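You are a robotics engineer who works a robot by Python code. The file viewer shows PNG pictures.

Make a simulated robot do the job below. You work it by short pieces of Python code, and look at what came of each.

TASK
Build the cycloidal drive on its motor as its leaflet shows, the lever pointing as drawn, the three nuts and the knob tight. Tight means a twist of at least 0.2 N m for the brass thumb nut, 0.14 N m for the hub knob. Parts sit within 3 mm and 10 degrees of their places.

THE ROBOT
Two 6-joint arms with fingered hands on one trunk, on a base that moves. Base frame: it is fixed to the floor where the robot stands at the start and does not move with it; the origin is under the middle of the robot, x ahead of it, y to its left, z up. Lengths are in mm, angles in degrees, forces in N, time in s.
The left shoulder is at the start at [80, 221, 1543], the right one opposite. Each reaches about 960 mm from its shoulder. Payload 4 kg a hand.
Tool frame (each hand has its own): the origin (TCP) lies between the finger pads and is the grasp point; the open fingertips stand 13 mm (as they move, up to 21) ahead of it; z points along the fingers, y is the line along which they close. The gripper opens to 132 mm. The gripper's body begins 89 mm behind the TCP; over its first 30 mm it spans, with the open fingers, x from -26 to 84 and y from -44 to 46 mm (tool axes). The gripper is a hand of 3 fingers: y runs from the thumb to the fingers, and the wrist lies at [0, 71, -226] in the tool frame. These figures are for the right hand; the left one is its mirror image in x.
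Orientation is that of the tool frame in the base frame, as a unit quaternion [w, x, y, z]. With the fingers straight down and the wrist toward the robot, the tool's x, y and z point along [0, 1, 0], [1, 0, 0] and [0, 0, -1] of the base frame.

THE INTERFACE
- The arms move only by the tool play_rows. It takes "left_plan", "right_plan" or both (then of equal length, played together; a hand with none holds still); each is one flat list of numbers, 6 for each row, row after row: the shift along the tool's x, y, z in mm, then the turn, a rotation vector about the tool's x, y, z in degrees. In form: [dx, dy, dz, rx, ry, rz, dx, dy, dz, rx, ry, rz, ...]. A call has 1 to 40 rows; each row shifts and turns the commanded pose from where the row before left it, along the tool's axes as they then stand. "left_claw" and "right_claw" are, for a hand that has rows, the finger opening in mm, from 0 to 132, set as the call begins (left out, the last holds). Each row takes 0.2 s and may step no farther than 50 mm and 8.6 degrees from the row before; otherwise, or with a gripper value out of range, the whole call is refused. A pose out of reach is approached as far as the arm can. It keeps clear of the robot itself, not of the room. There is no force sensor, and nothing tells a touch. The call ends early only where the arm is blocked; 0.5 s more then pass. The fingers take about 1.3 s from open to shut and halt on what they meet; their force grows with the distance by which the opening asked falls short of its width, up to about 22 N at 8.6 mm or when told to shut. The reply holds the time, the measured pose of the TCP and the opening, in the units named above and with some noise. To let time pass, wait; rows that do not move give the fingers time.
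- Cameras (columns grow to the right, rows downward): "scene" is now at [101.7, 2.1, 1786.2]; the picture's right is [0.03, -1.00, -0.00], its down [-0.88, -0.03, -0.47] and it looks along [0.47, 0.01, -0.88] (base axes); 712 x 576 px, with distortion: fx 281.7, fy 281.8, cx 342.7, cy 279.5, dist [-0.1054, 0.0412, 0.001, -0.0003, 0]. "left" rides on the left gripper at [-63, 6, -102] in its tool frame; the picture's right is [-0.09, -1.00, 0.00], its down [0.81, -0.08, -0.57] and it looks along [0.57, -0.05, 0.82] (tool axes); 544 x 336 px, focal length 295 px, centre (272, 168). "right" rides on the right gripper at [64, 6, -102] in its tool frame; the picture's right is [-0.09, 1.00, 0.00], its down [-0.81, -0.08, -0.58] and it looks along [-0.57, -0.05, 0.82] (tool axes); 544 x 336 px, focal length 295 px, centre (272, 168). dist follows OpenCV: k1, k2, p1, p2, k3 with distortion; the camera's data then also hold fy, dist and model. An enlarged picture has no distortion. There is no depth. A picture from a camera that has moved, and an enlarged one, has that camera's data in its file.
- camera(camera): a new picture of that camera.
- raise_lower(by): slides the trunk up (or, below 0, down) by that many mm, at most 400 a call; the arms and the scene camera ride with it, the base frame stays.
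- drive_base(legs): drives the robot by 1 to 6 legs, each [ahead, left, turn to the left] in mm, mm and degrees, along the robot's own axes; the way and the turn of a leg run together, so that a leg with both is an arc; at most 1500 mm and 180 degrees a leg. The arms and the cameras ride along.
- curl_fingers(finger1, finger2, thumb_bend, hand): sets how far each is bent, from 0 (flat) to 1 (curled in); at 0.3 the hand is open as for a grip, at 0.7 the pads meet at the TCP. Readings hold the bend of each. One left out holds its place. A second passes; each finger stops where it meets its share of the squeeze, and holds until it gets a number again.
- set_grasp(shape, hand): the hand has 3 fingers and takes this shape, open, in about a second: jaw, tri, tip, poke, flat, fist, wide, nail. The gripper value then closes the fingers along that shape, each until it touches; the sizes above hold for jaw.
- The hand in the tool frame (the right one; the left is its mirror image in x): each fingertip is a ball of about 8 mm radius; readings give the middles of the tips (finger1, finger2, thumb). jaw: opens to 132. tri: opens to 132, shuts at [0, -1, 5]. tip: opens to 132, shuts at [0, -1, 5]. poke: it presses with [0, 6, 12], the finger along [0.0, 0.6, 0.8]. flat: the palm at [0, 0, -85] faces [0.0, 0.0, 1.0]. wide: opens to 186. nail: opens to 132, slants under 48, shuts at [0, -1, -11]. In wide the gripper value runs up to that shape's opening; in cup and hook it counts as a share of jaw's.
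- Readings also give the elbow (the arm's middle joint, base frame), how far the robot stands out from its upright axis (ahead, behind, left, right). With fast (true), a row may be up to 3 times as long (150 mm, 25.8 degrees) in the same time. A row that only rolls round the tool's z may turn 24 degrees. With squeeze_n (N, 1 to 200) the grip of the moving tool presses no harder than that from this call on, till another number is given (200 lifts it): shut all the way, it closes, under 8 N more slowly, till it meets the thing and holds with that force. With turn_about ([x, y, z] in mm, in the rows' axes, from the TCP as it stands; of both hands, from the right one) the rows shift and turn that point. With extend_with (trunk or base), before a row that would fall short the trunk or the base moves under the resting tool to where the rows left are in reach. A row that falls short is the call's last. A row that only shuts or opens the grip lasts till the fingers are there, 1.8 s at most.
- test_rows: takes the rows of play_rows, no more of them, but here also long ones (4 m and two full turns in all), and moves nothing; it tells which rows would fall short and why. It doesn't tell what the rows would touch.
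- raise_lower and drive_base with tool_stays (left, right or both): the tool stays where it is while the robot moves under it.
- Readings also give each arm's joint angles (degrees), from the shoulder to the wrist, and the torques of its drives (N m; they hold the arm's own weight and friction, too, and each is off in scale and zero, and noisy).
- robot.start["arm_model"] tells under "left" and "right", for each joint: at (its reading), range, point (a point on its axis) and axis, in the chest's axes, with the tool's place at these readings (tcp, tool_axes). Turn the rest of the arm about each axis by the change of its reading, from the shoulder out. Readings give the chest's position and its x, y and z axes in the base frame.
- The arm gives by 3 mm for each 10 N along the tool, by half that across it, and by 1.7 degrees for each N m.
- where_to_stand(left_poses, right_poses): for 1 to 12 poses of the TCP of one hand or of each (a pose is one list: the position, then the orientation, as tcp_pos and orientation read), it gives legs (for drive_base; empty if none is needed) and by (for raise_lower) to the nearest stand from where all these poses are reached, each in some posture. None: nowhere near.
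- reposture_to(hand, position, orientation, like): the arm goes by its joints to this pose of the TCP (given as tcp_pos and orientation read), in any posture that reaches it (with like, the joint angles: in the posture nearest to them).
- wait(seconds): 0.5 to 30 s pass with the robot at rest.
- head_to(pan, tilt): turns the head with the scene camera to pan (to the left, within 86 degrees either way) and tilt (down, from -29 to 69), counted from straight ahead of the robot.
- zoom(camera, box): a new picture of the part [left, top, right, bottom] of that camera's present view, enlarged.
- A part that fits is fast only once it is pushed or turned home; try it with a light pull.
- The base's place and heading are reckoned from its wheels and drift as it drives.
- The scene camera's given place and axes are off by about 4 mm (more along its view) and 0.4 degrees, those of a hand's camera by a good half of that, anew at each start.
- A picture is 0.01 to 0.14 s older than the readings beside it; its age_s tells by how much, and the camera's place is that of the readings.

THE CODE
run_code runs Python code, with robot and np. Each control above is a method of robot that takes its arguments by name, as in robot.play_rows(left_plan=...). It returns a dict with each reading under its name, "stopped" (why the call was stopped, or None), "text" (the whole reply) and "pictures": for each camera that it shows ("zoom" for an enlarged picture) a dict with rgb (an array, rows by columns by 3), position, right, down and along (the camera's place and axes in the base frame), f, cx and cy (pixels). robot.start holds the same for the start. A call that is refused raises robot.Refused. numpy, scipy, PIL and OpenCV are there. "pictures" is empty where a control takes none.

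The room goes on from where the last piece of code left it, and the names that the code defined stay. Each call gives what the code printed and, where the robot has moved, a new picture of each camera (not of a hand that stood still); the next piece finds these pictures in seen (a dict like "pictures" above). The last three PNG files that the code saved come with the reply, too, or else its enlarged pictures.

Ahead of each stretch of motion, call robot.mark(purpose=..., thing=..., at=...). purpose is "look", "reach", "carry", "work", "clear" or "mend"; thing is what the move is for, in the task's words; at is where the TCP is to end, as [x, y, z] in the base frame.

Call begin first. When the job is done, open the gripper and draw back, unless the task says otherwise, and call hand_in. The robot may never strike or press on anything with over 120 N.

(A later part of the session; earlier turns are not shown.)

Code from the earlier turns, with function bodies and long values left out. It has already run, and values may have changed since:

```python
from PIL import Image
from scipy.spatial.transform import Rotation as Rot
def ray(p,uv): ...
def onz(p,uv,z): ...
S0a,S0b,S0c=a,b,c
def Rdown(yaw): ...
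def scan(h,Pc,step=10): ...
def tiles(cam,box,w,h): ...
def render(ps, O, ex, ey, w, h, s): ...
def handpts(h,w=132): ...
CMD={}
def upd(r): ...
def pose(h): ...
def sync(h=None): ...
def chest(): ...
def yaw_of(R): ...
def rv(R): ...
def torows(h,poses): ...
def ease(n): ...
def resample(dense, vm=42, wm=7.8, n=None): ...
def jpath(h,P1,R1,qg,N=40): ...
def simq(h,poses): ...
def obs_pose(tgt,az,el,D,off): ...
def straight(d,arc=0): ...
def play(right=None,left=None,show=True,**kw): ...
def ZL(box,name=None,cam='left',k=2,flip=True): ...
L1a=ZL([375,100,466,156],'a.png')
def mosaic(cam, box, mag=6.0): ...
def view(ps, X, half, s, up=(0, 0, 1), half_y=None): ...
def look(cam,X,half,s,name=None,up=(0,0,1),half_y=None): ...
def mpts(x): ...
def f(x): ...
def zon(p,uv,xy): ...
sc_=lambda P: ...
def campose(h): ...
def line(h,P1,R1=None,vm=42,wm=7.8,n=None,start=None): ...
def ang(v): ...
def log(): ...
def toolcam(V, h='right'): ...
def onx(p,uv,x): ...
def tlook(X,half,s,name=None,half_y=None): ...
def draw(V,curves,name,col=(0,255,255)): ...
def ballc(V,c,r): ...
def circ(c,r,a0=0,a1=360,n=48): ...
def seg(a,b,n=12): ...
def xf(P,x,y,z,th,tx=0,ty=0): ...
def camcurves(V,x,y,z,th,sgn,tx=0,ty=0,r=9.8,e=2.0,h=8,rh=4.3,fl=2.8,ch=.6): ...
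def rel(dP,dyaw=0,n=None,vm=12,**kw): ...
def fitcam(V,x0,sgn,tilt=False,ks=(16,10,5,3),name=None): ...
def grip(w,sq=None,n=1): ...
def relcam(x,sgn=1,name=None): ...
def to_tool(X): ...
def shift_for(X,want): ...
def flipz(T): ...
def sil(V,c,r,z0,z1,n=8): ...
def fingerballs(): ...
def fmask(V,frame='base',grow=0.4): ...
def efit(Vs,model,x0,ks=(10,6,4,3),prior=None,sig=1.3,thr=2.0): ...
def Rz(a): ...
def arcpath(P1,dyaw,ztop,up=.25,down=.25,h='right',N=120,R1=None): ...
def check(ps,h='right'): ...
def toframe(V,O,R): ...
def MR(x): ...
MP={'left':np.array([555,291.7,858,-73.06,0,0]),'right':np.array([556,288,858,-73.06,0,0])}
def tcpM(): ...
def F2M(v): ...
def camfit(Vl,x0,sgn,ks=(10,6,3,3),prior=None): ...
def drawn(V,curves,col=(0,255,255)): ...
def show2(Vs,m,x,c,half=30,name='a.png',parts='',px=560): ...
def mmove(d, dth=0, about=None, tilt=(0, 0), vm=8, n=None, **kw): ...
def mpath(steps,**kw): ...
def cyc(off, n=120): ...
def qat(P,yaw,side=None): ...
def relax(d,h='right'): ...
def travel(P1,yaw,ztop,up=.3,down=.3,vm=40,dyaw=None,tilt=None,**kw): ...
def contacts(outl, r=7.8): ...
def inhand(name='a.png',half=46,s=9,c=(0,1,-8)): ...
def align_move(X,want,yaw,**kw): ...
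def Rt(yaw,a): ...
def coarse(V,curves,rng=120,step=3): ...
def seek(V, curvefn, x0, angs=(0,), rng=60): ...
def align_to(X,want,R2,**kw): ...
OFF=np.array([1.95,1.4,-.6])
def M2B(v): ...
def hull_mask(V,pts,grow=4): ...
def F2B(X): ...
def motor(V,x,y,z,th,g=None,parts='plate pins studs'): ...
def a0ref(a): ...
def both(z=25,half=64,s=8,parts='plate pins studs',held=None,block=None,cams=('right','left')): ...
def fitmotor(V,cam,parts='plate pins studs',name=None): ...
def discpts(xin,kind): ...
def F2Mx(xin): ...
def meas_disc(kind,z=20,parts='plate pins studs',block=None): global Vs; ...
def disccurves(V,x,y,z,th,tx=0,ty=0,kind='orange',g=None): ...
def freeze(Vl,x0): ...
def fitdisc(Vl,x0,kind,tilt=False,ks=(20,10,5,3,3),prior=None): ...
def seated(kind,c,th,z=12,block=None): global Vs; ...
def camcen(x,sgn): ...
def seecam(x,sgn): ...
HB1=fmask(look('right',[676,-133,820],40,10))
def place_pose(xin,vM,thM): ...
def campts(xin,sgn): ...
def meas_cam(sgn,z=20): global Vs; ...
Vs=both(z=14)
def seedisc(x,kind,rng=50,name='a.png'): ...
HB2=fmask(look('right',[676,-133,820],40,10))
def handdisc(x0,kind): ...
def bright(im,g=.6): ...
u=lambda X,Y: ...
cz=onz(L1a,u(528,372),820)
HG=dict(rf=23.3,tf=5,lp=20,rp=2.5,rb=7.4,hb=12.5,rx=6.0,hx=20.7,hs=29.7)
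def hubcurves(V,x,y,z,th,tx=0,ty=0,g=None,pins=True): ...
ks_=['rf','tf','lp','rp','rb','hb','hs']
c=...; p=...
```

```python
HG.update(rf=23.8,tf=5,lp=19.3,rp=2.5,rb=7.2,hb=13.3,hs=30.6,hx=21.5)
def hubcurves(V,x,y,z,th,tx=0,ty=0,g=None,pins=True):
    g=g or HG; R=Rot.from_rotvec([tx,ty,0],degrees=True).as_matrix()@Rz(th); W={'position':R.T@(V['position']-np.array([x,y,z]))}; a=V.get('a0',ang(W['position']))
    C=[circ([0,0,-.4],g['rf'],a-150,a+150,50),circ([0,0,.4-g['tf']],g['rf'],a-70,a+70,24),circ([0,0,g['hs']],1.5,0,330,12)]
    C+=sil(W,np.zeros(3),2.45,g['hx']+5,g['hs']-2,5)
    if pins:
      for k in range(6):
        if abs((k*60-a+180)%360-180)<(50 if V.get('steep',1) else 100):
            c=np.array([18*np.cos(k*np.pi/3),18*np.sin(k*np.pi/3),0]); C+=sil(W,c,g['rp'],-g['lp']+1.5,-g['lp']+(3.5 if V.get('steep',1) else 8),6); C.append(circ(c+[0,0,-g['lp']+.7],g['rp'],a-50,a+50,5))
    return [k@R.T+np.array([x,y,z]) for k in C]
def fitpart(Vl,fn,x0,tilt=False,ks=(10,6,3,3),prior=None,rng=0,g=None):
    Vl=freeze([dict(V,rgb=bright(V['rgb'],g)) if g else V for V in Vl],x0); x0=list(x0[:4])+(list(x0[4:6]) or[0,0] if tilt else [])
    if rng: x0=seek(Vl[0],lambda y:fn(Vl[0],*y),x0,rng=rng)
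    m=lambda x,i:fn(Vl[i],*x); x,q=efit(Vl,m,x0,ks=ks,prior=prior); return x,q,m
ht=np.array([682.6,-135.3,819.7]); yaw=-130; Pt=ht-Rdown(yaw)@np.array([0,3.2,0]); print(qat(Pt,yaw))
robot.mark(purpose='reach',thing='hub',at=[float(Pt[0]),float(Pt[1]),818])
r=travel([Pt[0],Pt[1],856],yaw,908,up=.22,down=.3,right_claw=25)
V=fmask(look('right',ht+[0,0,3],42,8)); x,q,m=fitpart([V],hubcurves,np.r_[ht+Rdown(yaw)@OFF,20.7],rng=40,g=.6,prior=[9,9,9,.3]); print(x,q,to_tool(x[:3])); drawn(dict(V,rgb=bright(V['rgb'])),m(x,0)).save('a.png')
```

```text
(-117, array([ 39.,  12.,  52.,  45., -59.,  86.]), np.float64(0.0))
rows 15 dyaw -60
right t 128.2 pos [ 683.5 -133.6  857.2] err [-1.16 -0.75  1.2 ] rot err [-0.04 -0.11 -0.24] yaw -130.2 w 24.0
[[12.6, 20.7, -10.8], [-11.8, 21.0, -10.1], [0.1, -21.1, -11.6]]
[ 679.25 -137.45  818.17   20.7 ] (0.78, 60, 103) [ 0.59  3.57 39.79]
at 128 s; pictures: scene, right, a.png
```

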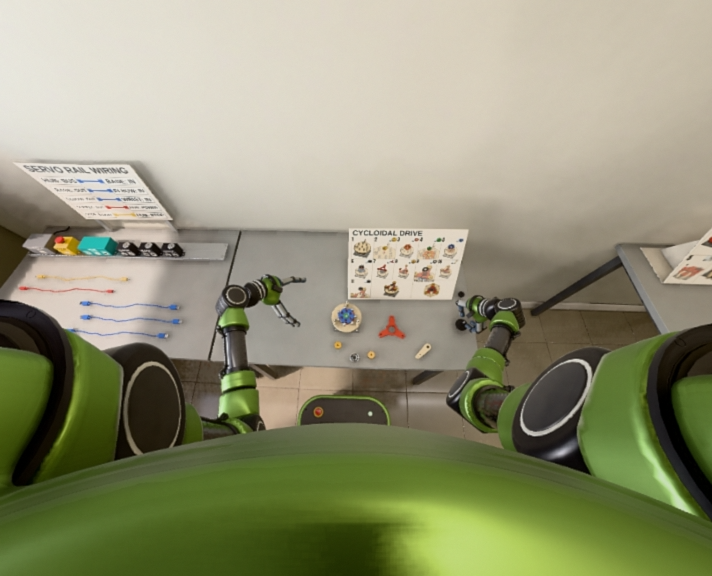

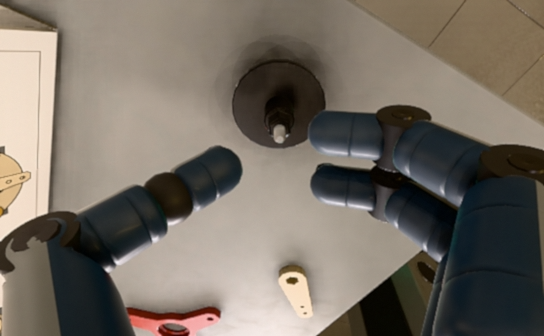

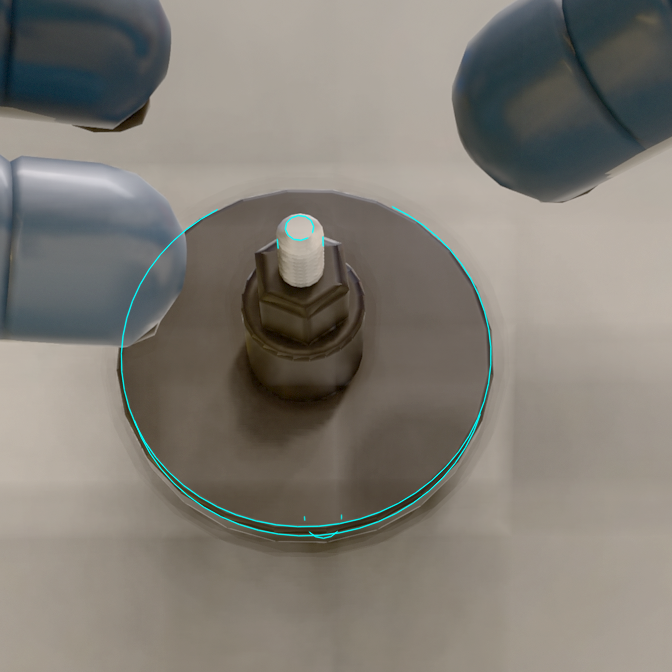

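```python
c=onz(V,(304,362),819.7); print(c)
r=rel(shift_for(c,[1.9,4.2,4]),vm=12)
F=inhand(half=40,s=9,c=(2,4,0)); x,q,m=fitpart([F],hubcurves,[4.2,1.9,-4,20.7+130],rng=24,g=.6,prior=[9,9,9,.3]); print(x,q); drawn(dict(F,rgb=bright(F['rgb'])),m(x,0)).save('a.png')
```

```text
[ 681.26 -139.73  819.7 ]
right t 130.0 pos [ 684.8 -134.3  822.5] err [-1.31 -0.42  0.76] rot err [-0.04 -0.11 -0.13] yaw -130.1 w 24.0
[  4.34   0.35  -2.52 150.76] (0.73, 56, 85)
at 130 s; pictures: scene, right, a.png
```

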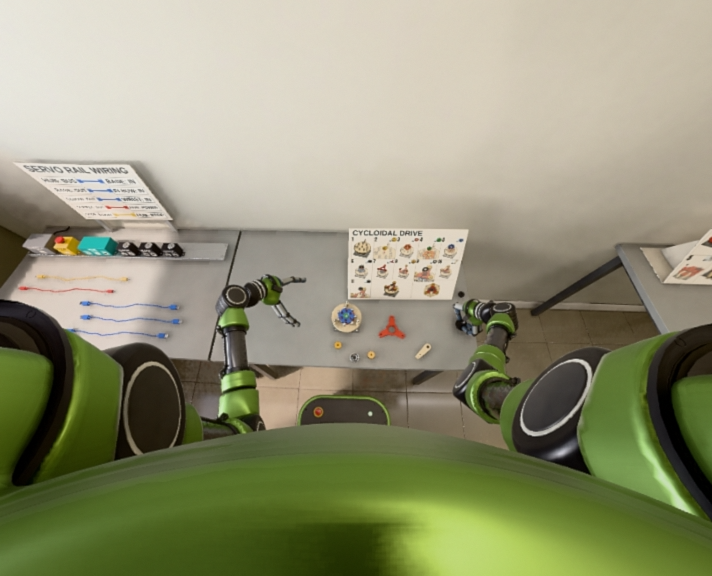

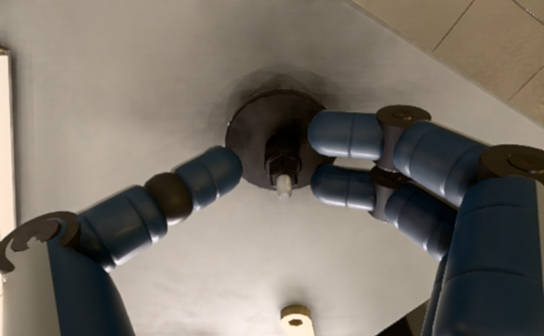

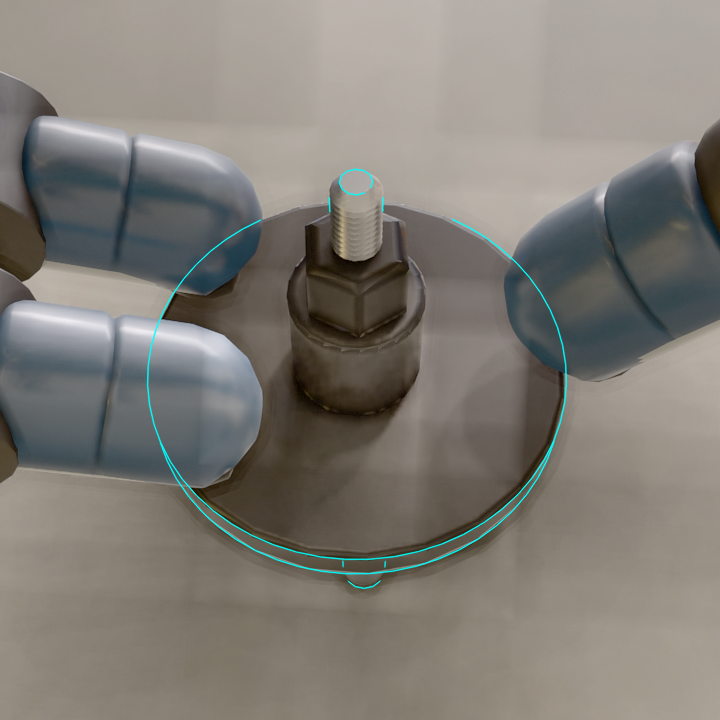

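```python
P,R=CMD['right']; r=rel(R@np.array([-1.4,0.1,3.7]),n=2)
r=grip(0,6); r=upd(robot.wait(seconds=0.5)); print(r['right_fingertips'],r['right_width'])
robot.mark(purpose='carry',thing='hub',at=[555,285,876])
r=mpath([[0,0,2],[0,0,8]]); print(r['right_fingertips'])
F=inhand(half=40,s=9,c=(2,4,0)); xin,q,m=fitpart([F],hubcurves,[4.2,1.9,1.3,150.7],tilt=True,rng=24,g=.6,prior=[9,9,9,1,3,3]); print(xin,q); drawn(dict(F,rgb=bright(F['rgb'])),m(xin,0)).save('a.png')
```

```text
right t 130.8 pos [ 684.7 -134.1  817.5] err [-0.27 -1.04 -0.54] rot err [-0.04 -0.11 -0.13] yaw -130.1 w 24.0
right t 132.2 pos [ 684.5 -134.3  817.3] err [-0.47 -1.24 -0.74] rot err [-0.04 -0.11 -0.13] yaw -130.1 w 5.2
[[11.8, 9.8, -11.0], [-12.1, 11.5, -11.1], [0.0, -10.6, -12.6]] [0.73, 0.73, 0.56]
[[11.8, 9.8, -11.0], [-11.9, 11.6, -10.4], [0.0, -10.6, -12.6]] 4.6
right t 133.6 pos [ 684.  -132.7  828.4] err [-0.97  0.36  0.36] rot err [-0.08 -0.22 -0.24] yaw -130.2 w 4.5
[[11.8, 9.8, -11.0], [-11.9, 11.6, -10.4], [0.0, -10.6, -12.6]]
[  4.31   1.54   1.25 150.32  -0.02   1.89] (0.71, 43, 73)
at 134 s; pictures: scene, right, a.png
```

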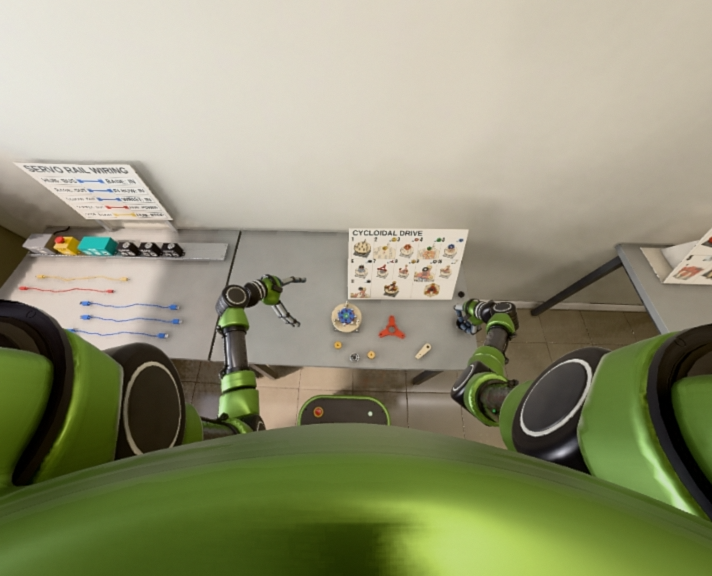

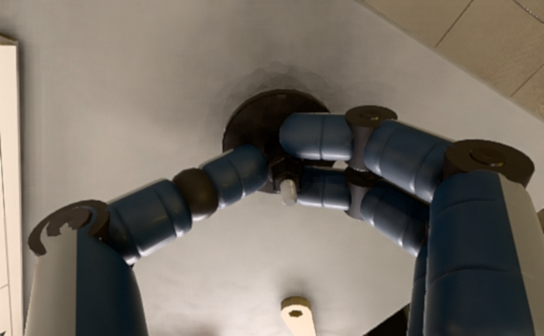

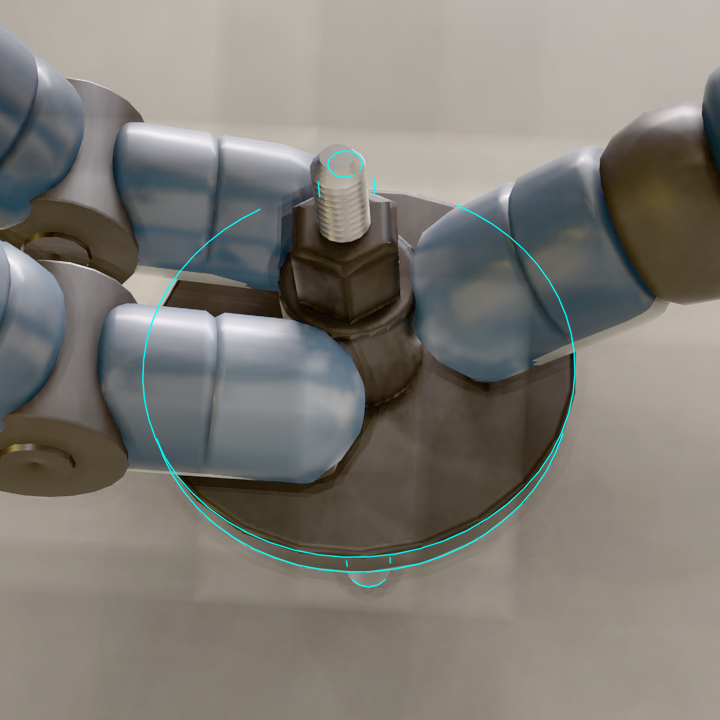

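```python
Pt,yaw=place_pose(xin,[0,0,16+19.3+7],148.5); print(Pt,yaw,qat(Pt,yaw))
r=travel(Pt,yaw,926,up=.35,down=.2,vm=36)
def hubpts(xin): o=circ([0,0,0],24,n=16); return [xf(np.vstack([o,o-[0,0,5],circ([0,0,-19],20,n=12)]),*xin),xf(np.vstack([circ([0,0,0],7,n=8),circ([0,0,30],4,n=8)]),*xin)]
def meas(fn,pts,z,g=None,block=None,prior=None,ks=(12,8,5,3,3),half=45,xp=None,parts='plate pins studs',c=None,px=560,first='both',**kw):
    global Vs
    Vs=both(z=z,held=pts(xin) if pts else None,block=block,parts=parts,**kw); xp=F2Mx(xin) if xp is None else np.array(xp,float); print('pred',xp)
    x,q,m=fitpart(list(Vs.values()),fn,xp,True,ks,prior,g=g); print('fit',x,q,'tcpM',tcpM()[0])
    show2({k:dict(V,rgb=bright(V['rgb'],g or 1)) for k,V in Vs.items()},m,x,[0,0,z] if c is None else c,half,px=px); return x
xin[5]=-1.5
x=meas(hubcurves,hubpts,36,g=.7,prior=[9,9,9,2,3,3],ks=(14,10,6,3,3),px=700)
```

```text
[554.73 290.61 898.95] 285.37836001431293 (-123, array([-22.,   6.,  75.,  39., -67., 103.]), np.float64(0.0))
rows 18 dyaw 55
right t 138.4 pos [554.6 290.7 899.7] err [-0.13  0.09  0.75] rot err [ 0.11  0.02 -0.2 ] yaw -74.8 w 4.0
[[11.8, 9.8, -11.0], [-11.8, 11.4, -11.1], [0.0, -10.6, -12.6]]
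right motor [557.05 286.55 858.14 -72.88  -0.13  -0.38] (0.52, 143, 206)
left motor [555.53 291.94 858.03 -73.15   0.09   0.08] (0.49, 235, 287)
pred [  0.9   -0.45  43.31 148.2   -0.31  -1.29]
fit [  0.95  -0.15  43.78 146.67  -0.02   1.56] (0.57, 138, 207) tcpM [-3.46 -1.83 42.07]
at 138 s; pictures: scene, right, a.png
```

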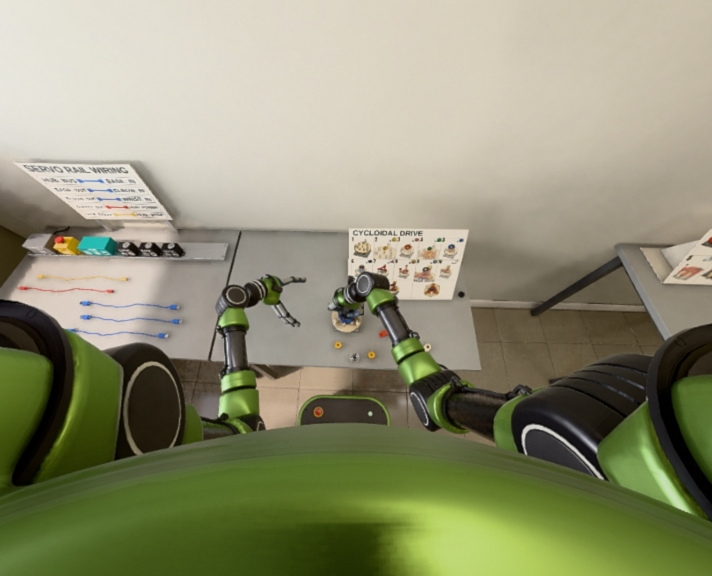

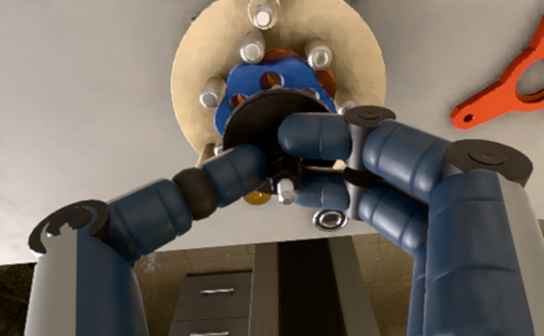

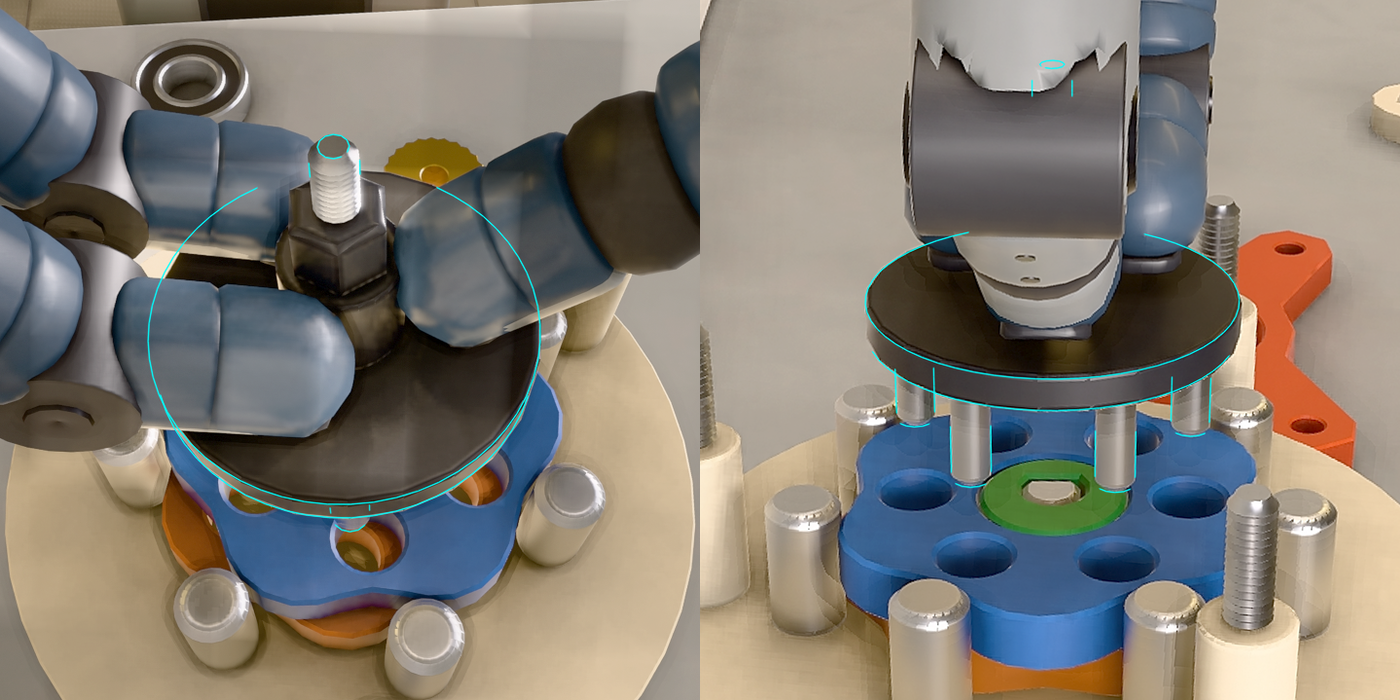

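```python
def M2Fx(x):
    P,R=tcpM(); RF=R@np.array([[0,1,0],[1,0,0],[0,0,-1.]]); Rm=RF.T@Rot.from_rotvec([x[4],x[5],0],degrees=True).as_matrix()@Rz(x[3]); n=Rm[:,2]
    return np.r_[RF.T@(x[:3]-P),ang(Rm[:,0]),-np.degrees(np.arcsin(n[1])),np.degrees(np.arcsin(n[0]))]
xin=M2Fx(x); b=xf(np.array([[0,0,-19.3]]),*x)[0]; print(b)
def mplan(segs):
    # segs: list of (d,dth,tilt,about,n) in the motor frame, chained
    RM=Rz(MP['right'][3]); Pm,_=tcpM(); P,R=CMD['right']; out=[]; a=None
    for d,dth,tilt,about,n in segs:
        if about is not None: a=np.array(about,float)
        if a is None: a=Pm
        dR=Rot.from_rotvec([tilt[0],tilt[1],dth],degrees=True).as_matrix(); Pn=a+np.array(d,float)+dR@(Pm-a)
        out+=line('right',P+RM@(Pn-Pm),RM@dR@RM.T@R,n=n,start=(P,R)); P,R=out[-1]; Pm=Pn; a=a+np.array(d,float)
    return out
r=play(right=mplan([([-1.1-b[0],0.3-b[1],18-b[2]],148.4-x[3],(-x[4],-x[5]),b,2),([0,0,-5],0,(0,0),None,2)]))
x=meas(hubcurves,hubpts,28,g=.7,prior=[9,9,9,.5,1,1],ks=(10,6,3,3)); print(xf(np.array([[0,0,-19.3]]),*x)[0])
```

```text
[ 0.43 -0.16 24.49]
right t 139.6 pos [551.8 293.2 887.1] err [-2.67  0.63 -0.24] rot err [0.02 0.17 0.02] yaw -72.9 w 4.0
right motor [557.18 286.78 856.94 -72.84  -0.03  -0.36] (0.51, 133, 185)
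left motor [555.53 291.84 858.01 -73.14   0.09   0.07] (0.48, 230, 283)
pred [ -1.79  -0.72  32.27 148.61  -0.15  -0.02]
fit [ -1.88  -0.71  32.18 148.41  -0.34   0.15] (0.58, 147, 206) tcpM [-6.09 -2.55 30.44]
[-1.93 -0.83 12.88]
at 140 s; pictures: scene, right, a.png
```

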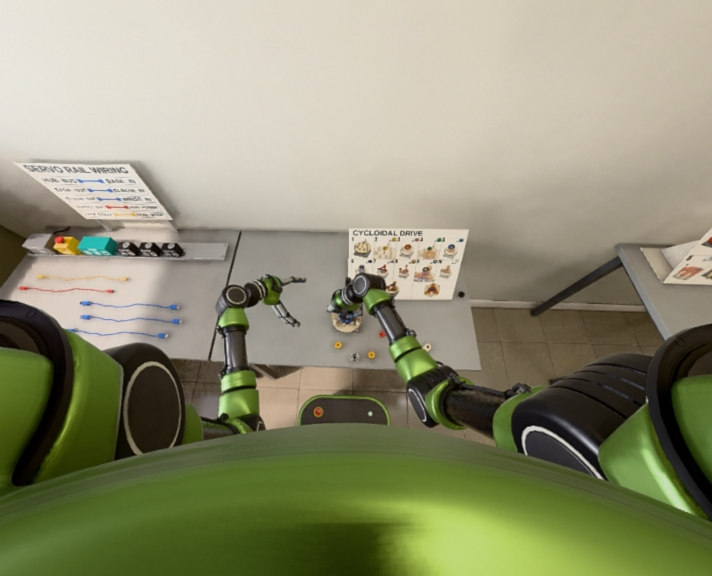

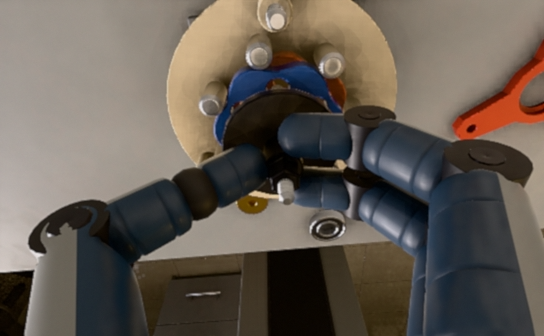

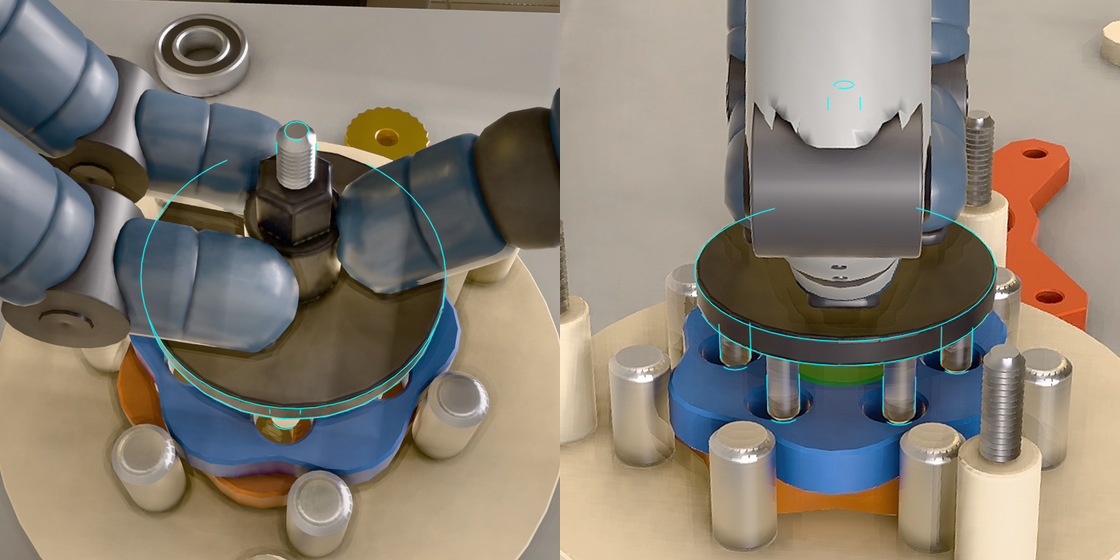

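```python
r=mpath([[1.0,.4,-1.5],[.8,.35,-2],[0,0,-1.5],[0,0,-1.5],[0,0,-2]]); print(r['right_fingertips'])
x=meas(hubcurves,hubpts,22,g=.7,prior=[9,9,9,.5,1,1],ks=(10,6,3,3)); print(xf(np.array([[0,0,-19.3]]),*x)[0])
```

```text
right t 141.1 pos [553.5 290.7 878.6] err [-2.21 -0.38 -0.24] rot err [ 0.02  0.16 -0.09] yaw -73.0 w 3.1
[[11.8, 9.5, -10.9], [-11.9, 9.7, -11.2], [-0.2, -9.7, -11.9]]
right motor [557.27 285.93 857.03 -72.9    0.03  -0.63] (0.44, 135, 192)
left motor [555.46 291.84 857.99 -73.17   0.1    0.07] (0.28, 221, 272)
pred [  0.77   0.35  23.53 148.61  -0.4    0.07]
fit [  0.08  -0.07  22.46 147.45  -0.1    1.05] (0.68, 97, 202) tcpM [-3.54 -1.48 21.72]
[-0.27 -0.11  3.16]
at 141 s; pictures: scene, right, a.png
```

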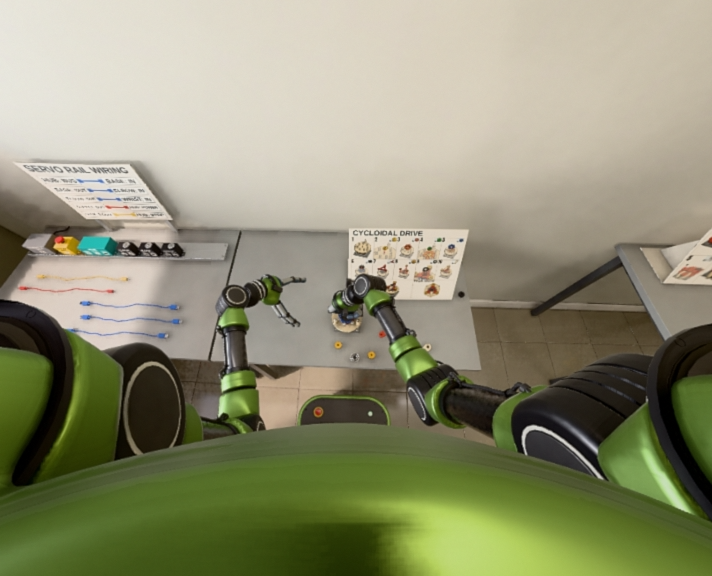

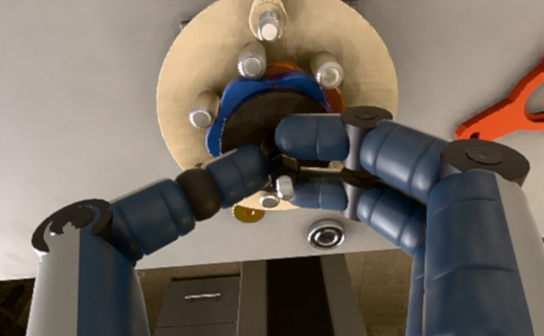

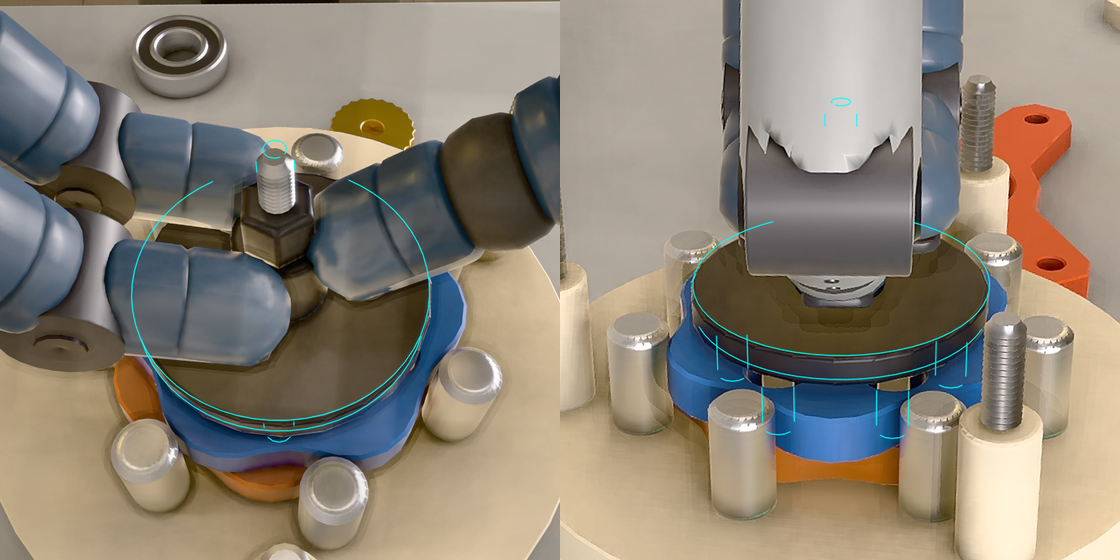

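```python
r=mpath([[-.2,0,-1.5],[0,0,-1.3]])
robot.mark(purpose='clear',thing='hub',at=[555,290,915])
r=mpath([[0,0,1],[0,0,.5],[0,0,.5],[0,0,5],[0,0,12],[0,0,12],[0,0,7]],right_claw=26,squeeze_n=200); print(r['right_fingertips'])
o_=circ([0,0,0],30,n=24); BLK=[np.vstack([o_+[0,0,21],o_]),np.vstack([circ([0,0,21],8,n=8),circ([0,0,52],4,n=8)])]
nopins=lambda V,*x:hubcurves(V,*x,pins=False)
x=meas(nopins,None,24,g=.7,block=BLK,xp=[0,0,21,148.5,0,0],prior=[9,9,9,.1,1,1],ks=(10,6,3,3),px=650)
```

```text
right t 142.1 pos [554.6 293.  879.1] err [-1.06  1.73  3.06] rot err [ 0.17 -0.04  0.03] yaw -72.9 w 2.7
right t 144.4 pos [555.  292.5 913.2] err [-0.66  1.23 -0.84] rot err [ 0.17 -0.05 -0.09] yaw -73.0 w 25.6
[[11.7, 21.0, -10.8], [-11.9, 21.1, -11.4], [0.0, -21.6, -12.0]]
right motor [557.49 286.16 857.94 -72.79  -0.09  -0.37] (0.45, 148, 204)
left motor [555.51 292.05 858.08 -73.15   0.13   0.09] (0.49, 179, 206)
pred [  0.    0.   21.  148.5   0.    0. ]
fit [  1.25  -0.45  20.82 148.5   -0.02  -0.1 ] (0.66, 129, 160) tcpM [-4.58 -0.93 55.93]
at 144 s; pictures: scene, right, a.png
```

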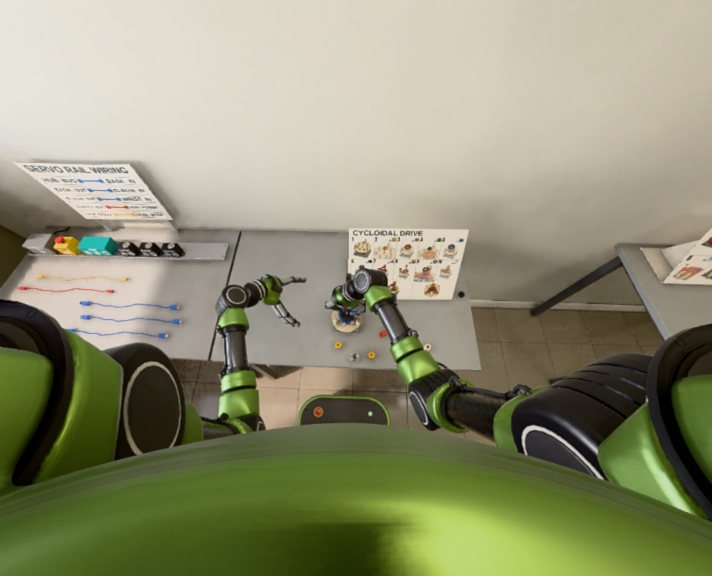

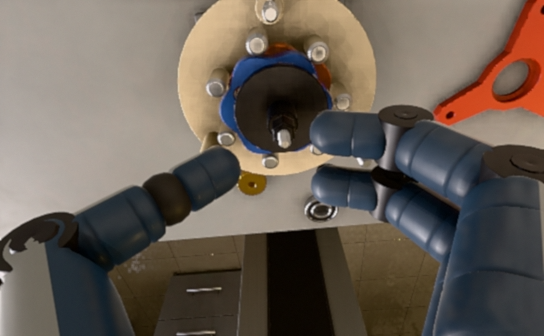

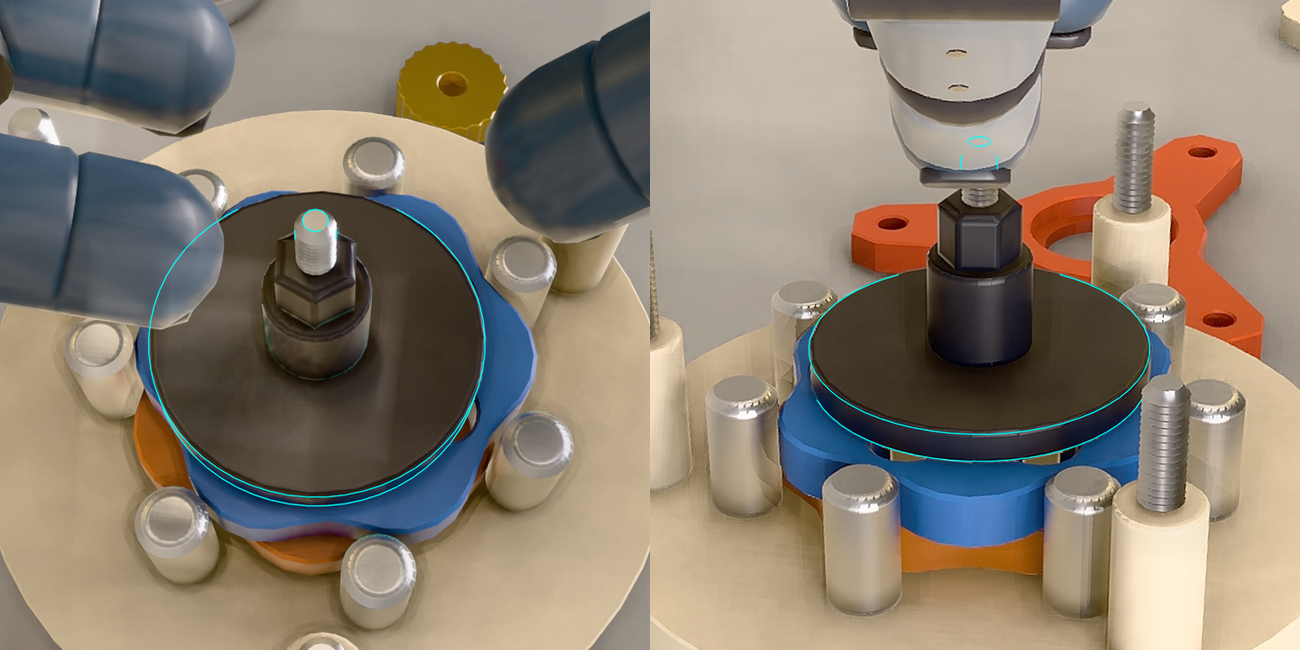

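```python
def topview(cam,c,half,s,name=None):
    V=look(cam,c,half*1.15,s*1.3); n=int(2*half*s); O=np.array(c,float)+[half,half,0]
    im=render([V],O,np.array([0,-1.,0]),np.array([-1.,0,0]),n,n,s)
    if name: Image.fromarray(im).save(name)
    return V,(lambda u,v:O+np.array([-v/s,-u/s,0]))
SPs,f_=topview('scene',[583,112,809],62,6,'a.png')
SPl=look('left',[583,112,805],60,9,'b.png',half_y=35)
NBl=look('left',[455,235,805],60,9,'c.png',half_y=45)
```

```text
at 144 s; pictures: a.png, b.png, c.png
```

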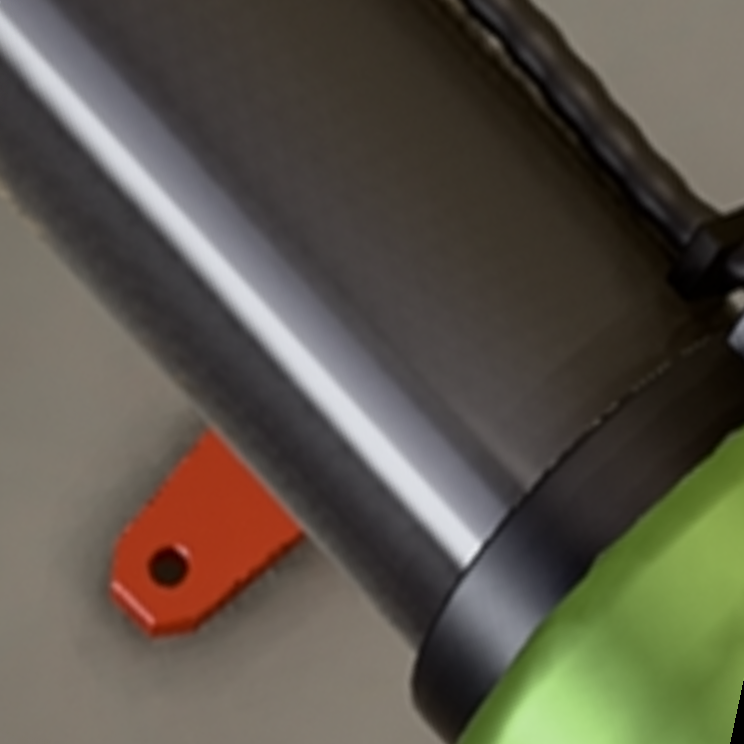

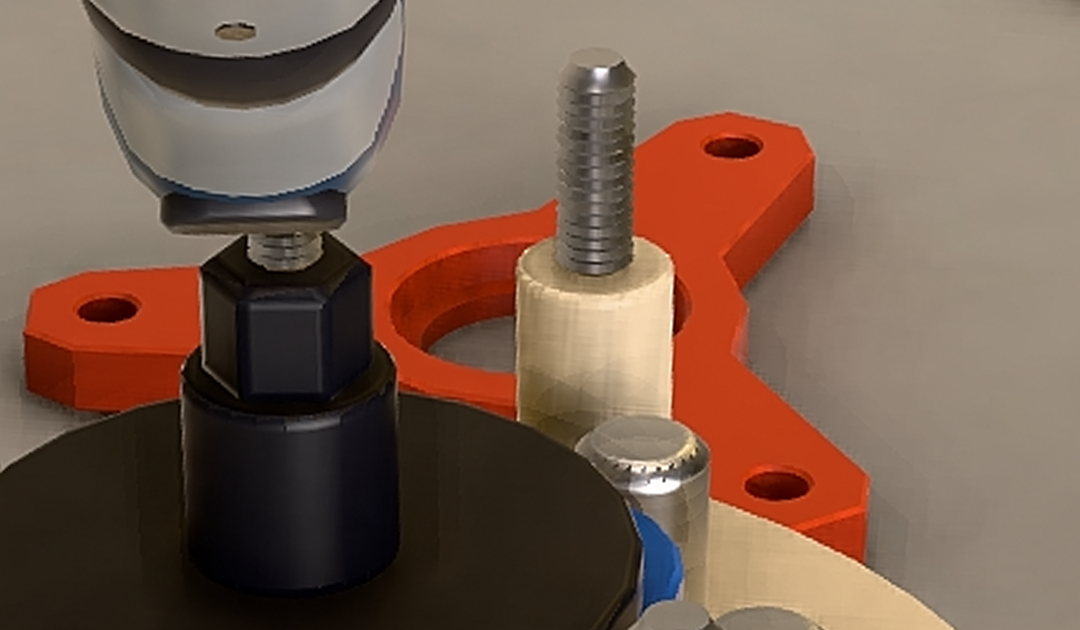

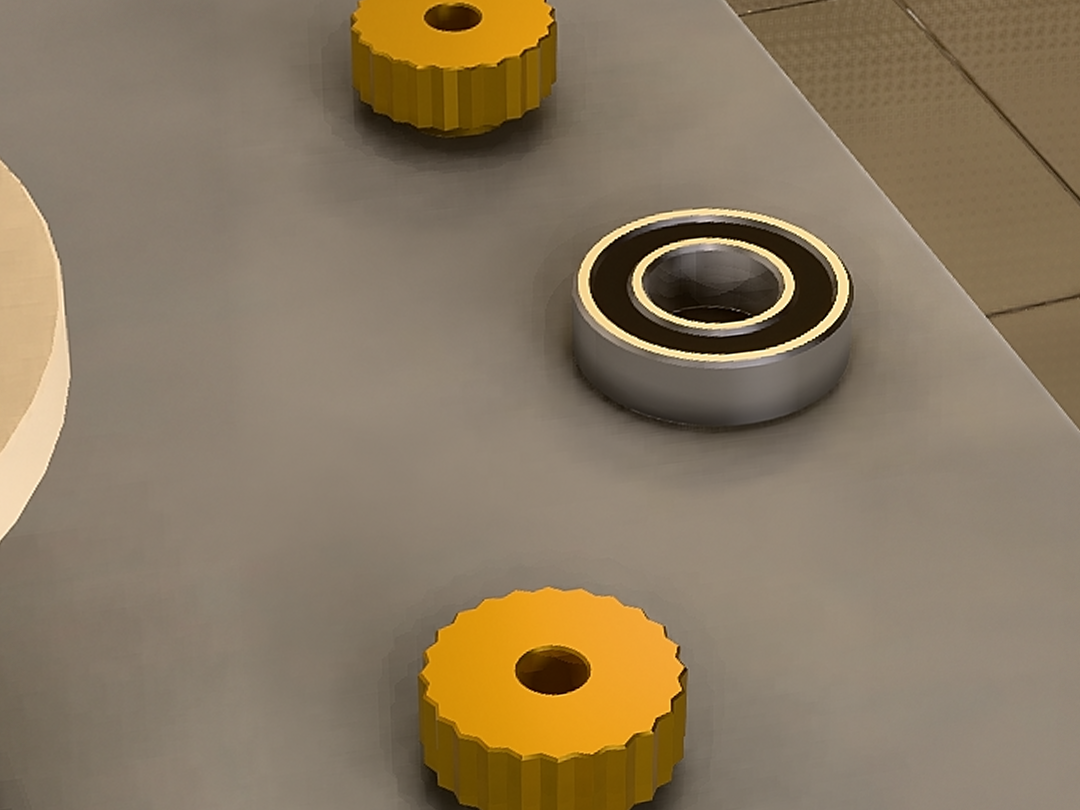

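```python
hs=np.array([onz(S0b,u,808.4) for u in[(193,215),(332,351),(123,395)]]); c=hs.mean(0); print(c,[round(ang(h-c),1) for h in hs],np.linalg.norm(hs-c,axis=1))
a=np.mean([ang(h-c)%120 for h in hs]); ex_=np.array([np.cos(np.radians(a)),np.sin(np.radians(a)),0]); ey_=np.cross([0,0,1],ex_)
im=render([S0b],c-60*ex_+60*ey_,ex_,-ey_,960,960,8)
for k in range(0,960,80): im[k,::4]=0; im[::4,k]=0
Image.fromarray(im).save('a.png'); SPA=a; print(a)
```

```text
[583.06 109.98 808.4 ] [np.float64(15.1), np.float64(-105.1), np.float64(135.0)] [46.7  46.7  46.57]
15.024250056009366
at 144 s; pictures: a.png
```

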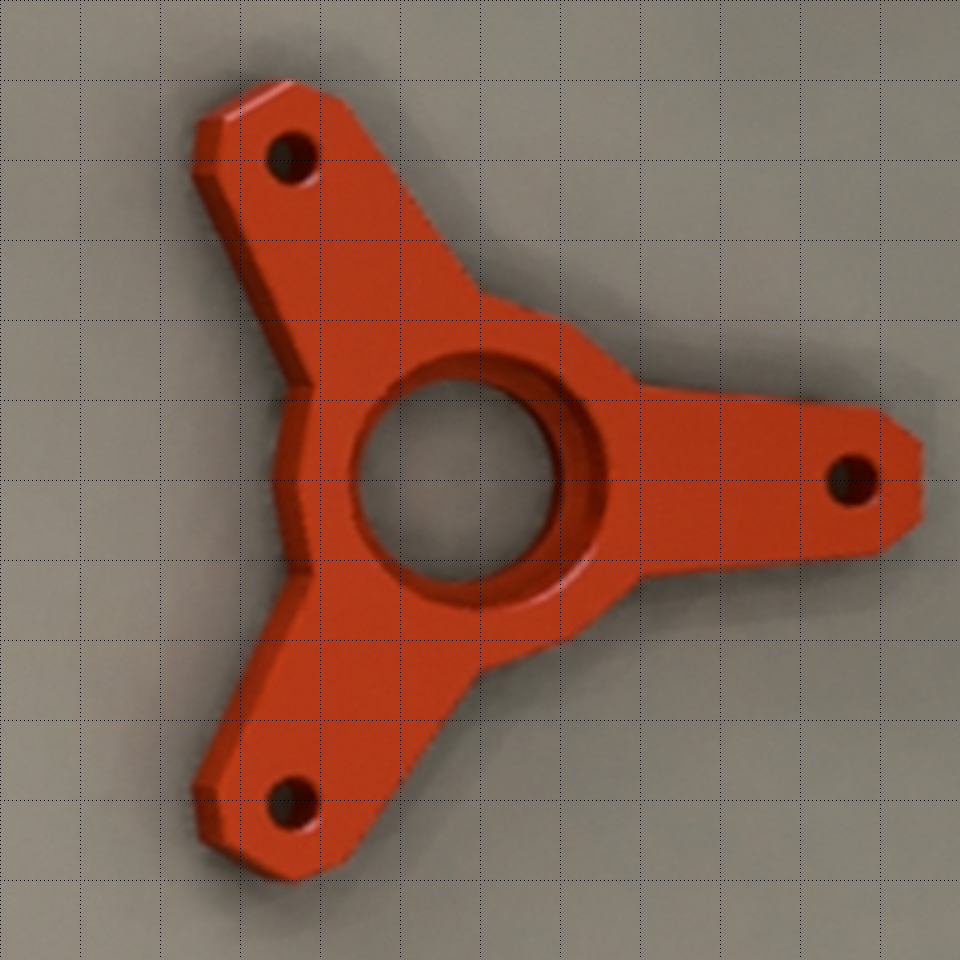

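```python
SG=dict(x0=20.3,w0=12,x1=50,w1=9,x2=55.6,w2=4.7,rr=22.7,rb=16.2,rh=3.3)
def spoly(g=None):
    g=g or SG; a=np.array([[g['x0'],-g['w0'],0],[g['x1'],-g['w1'],0],[g['x2'],-g['w2'],0],[g['x2'],g['w2'],0],[g['x1'],g['w1'],0],[g['x0'],g['w0'],0],[g['rr']*.5,g['rr']*.866,0]])
    return np.vstack([a@Rz(120*k).T for k in range(3)])
def spcurves(V,x,y,z,th,tx=0,ty=0,g=None):
    g=g or SG; P=spoly(g); P0=spoly(); C=[]; v=V['position']-np.array([x,y,z]); a=V.get('a0',ang(v)-th); steep=V.get('steep',True); ev=V.get('eye',None)
    for i in range(21):
        p,q=P[i],P[(i+1)%21]; e=P0[(i+1)%21]-P0[i]; L=np.linalg.norm(e); n=max(3,int(L/2.2)); s=seg(p+(q-p)*1.2/L,q-(q-p)*1.2/L,n); C.append(s-[0,0,.4])
        nrm_=np.array([e[1],-e[0]])/L; d=np.array([np.cos(np.radians(a)),np.sin(np.radians(a))])
        if nrm_@d>.45: C.append(s-[0,0,7.6])
    for c,r,n in [([0,0],g['rb'],20)]+[([47*np.cos(k*2*np.pi/3),47*np.sin(k*2*np.pi/3)],g['rh'],8) for k in range(3)]:
        C.append(circ([*c,-.5],r,a+100,a+260,n)); C.append(circ([*c,-.5],r,a-70,a+70,n) if steep else circ([*c,0],r+.5,a-50,a+50,n))
    return [xf(k,x,y,z,th,tx,ty) for k in C]
sc_t=np.array([583.06,110,808.4])+[-1,4,0]; yaw=SPA-90; Pt=sc_t+Rz(SPA)@[37.7,0,0]; print(Pt,qat([Pt[0],Pt[1],797],yaw))
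robot.mark(purpose='reach',thing='red spider',at=[float(Pt[0]),float(Pt[1]),798])
r=travel([Pt[0],Pt[1],818],yaw,918,up=.1,down=.55,right_claw=31)
V=fmask(look('right',sc_t+[10,0,0],62,7)); x,q,m=fitpart([V],spcurves,np.r_[sc_t,SPA],rng=50,ks=(12,8,5,3,3)); print(x,q)
ks_=list(SG); Vf=freeze([V],x)[0]; m2=lambda y,i:spcurves(Vf,*y[:4],g=dict(zip(ks_,y[4:]))); y,q=efit([Vf],m2,np.r_[x,[SG[k] for k in ks_]],ks=(4,3,3)); print(y[:4],dict(zip(ks_,y[4:].round(2).tolist())),q)
drawn(V,m2(y,0)).save('a.png')
```

```text
[618.47 123.77 808.4 ] (-99, array([  4.,  11.,  49.,  44., -69.,  69.]), np.float64(0.0))
rows 10 dyaw -2
right t 146.9 pos [616.8 122.1 816.5] err [-1.67 -1.67 -1.5 ] rot err [ 0.01 -0.11  0.04] yaw -74.9 w 30.2
[[11.9, 22.9, -9.7], [-12.1, 23.1, -10.6], [0.0, -25.1, -12.5]]
[583.12 113.77 808.83  15.35] (0.51, 200, 237)
[582.68 113.62 808.29  15.36] {'x0': 20.78, 'w0': 12.01, 'x1': 50.03, 'w1': 9.35, 'x2': 55.75, 'w2': 4.93, 'rr': 22.99, 'rb': 16.26, 'rh': 3.22} (0.28, 230, 237)
at 147 s; pictures: scene, right, a.png
```

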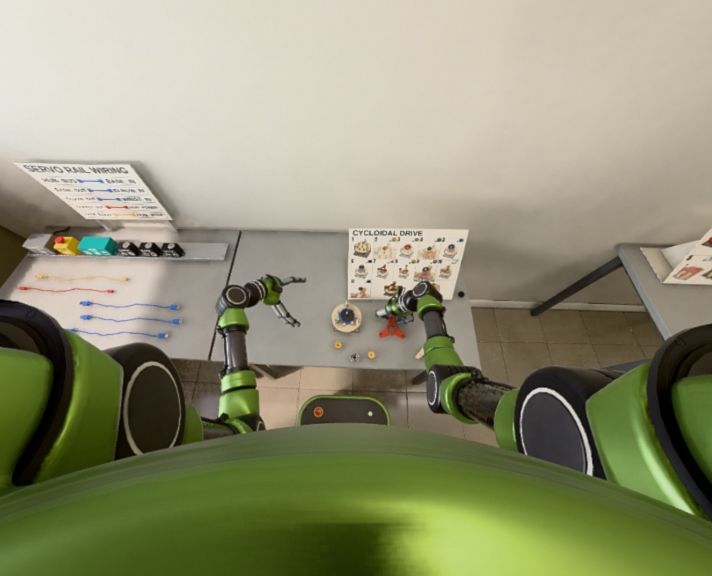

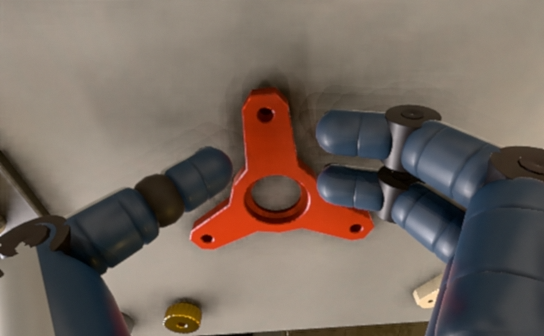

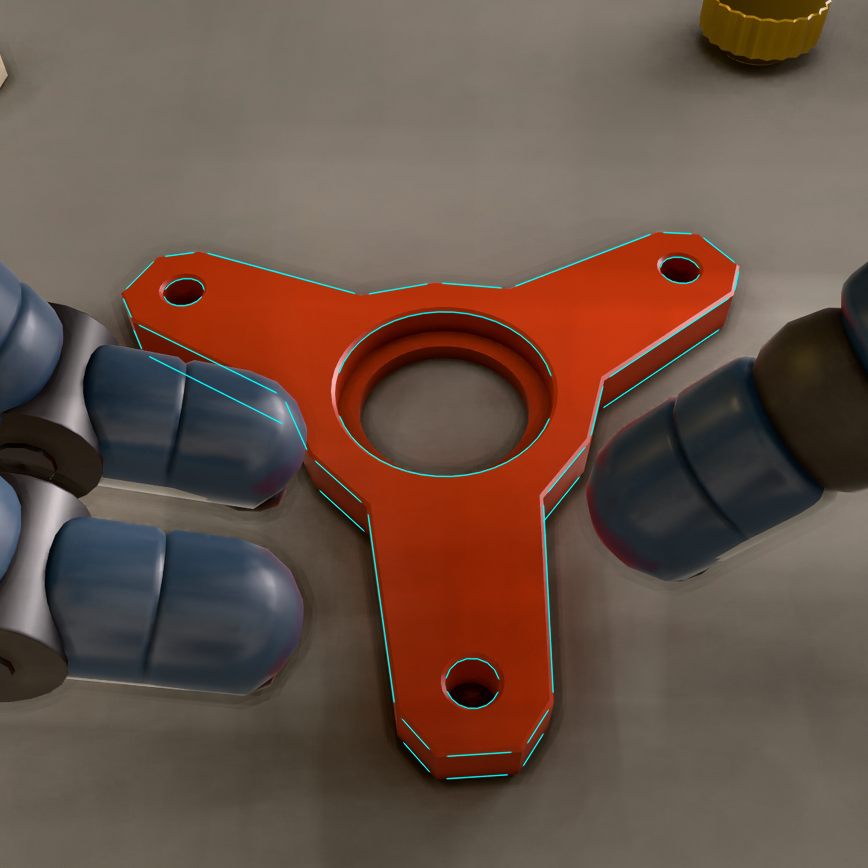

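```python
SG.update(dict(zip(ks_,y[4:]))); x=y[:4]
gp=x[:3]+Rz(x[3])@[37.9,0,-8]
r=align_to(gp,[1.95,1.0,-3.6],Rt(x[3]-90,1.0),vm=7)
def handsp(x0,rng=20):
    F=inhand(half=62,s=7,c=(-25,1,-8)); x,q,m=fitpart([F],spcurves,x0,tilt=True,rng=rng); print(x,q); drawn(F,m(x,0)).resize((600,600)).save('a.png'); return x
x=handsp([1,-36,10.3,90,0,1])
r=grip(0,5); r=upd(robot.wait(seconds=0.5)); print(r['right_fingertips'],r['right_width'])
robot.mark(purpose='carry',thing='red spider',at=[592,298,878])
r=mpath([[0,0,2],[0,0,6]]); print(r['right_fingertips'])
xin=handsp(x,40)
```

```text
right t 148.4 pos [617.9 124.3 798.5] err [-1.39 -1.93  1.27] rot err [ 0.09 -0.09 -0.3 ] yaw -74.9 w 30.7
[  1.35 -35.91   9.78  90.53   0.     0.84] (0.26, 254, 269)
right t 149.6 pos [618.4 126.8 798. ] err [-0.89  0.57  0.77] rot err [ 0.09 -0.09 -0.3 ] yaw -74.9 w 18.0
[[12.4, 14.6, -11.2], [-11.9, 16.6, -10.7], [0.3, -17.4, -12.8]] [0.71, 0.7, 0.49]
[[12.4, 14.6, -11.2], [-11.9, 16.6, -10.7], [0.3, -17.4, -12.8]] 18.1
right t 151.1 pos [618.8 125.  804.2] err [-0.49 -1.23 -1.03] rot err [ 0.09 -0.09 -0.3 ] yaw -74.9 w 15.2
[[12.3, 13.5, -11.8], [-12.0, 14.0, -12.6], [-0.2, -14.7, -13.8]]
[  0.05 -34.68   6.4   89.57   1.02   0.29] (0.71, 113, 176)
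at 152 s; pictures: scene, right, a.png
```

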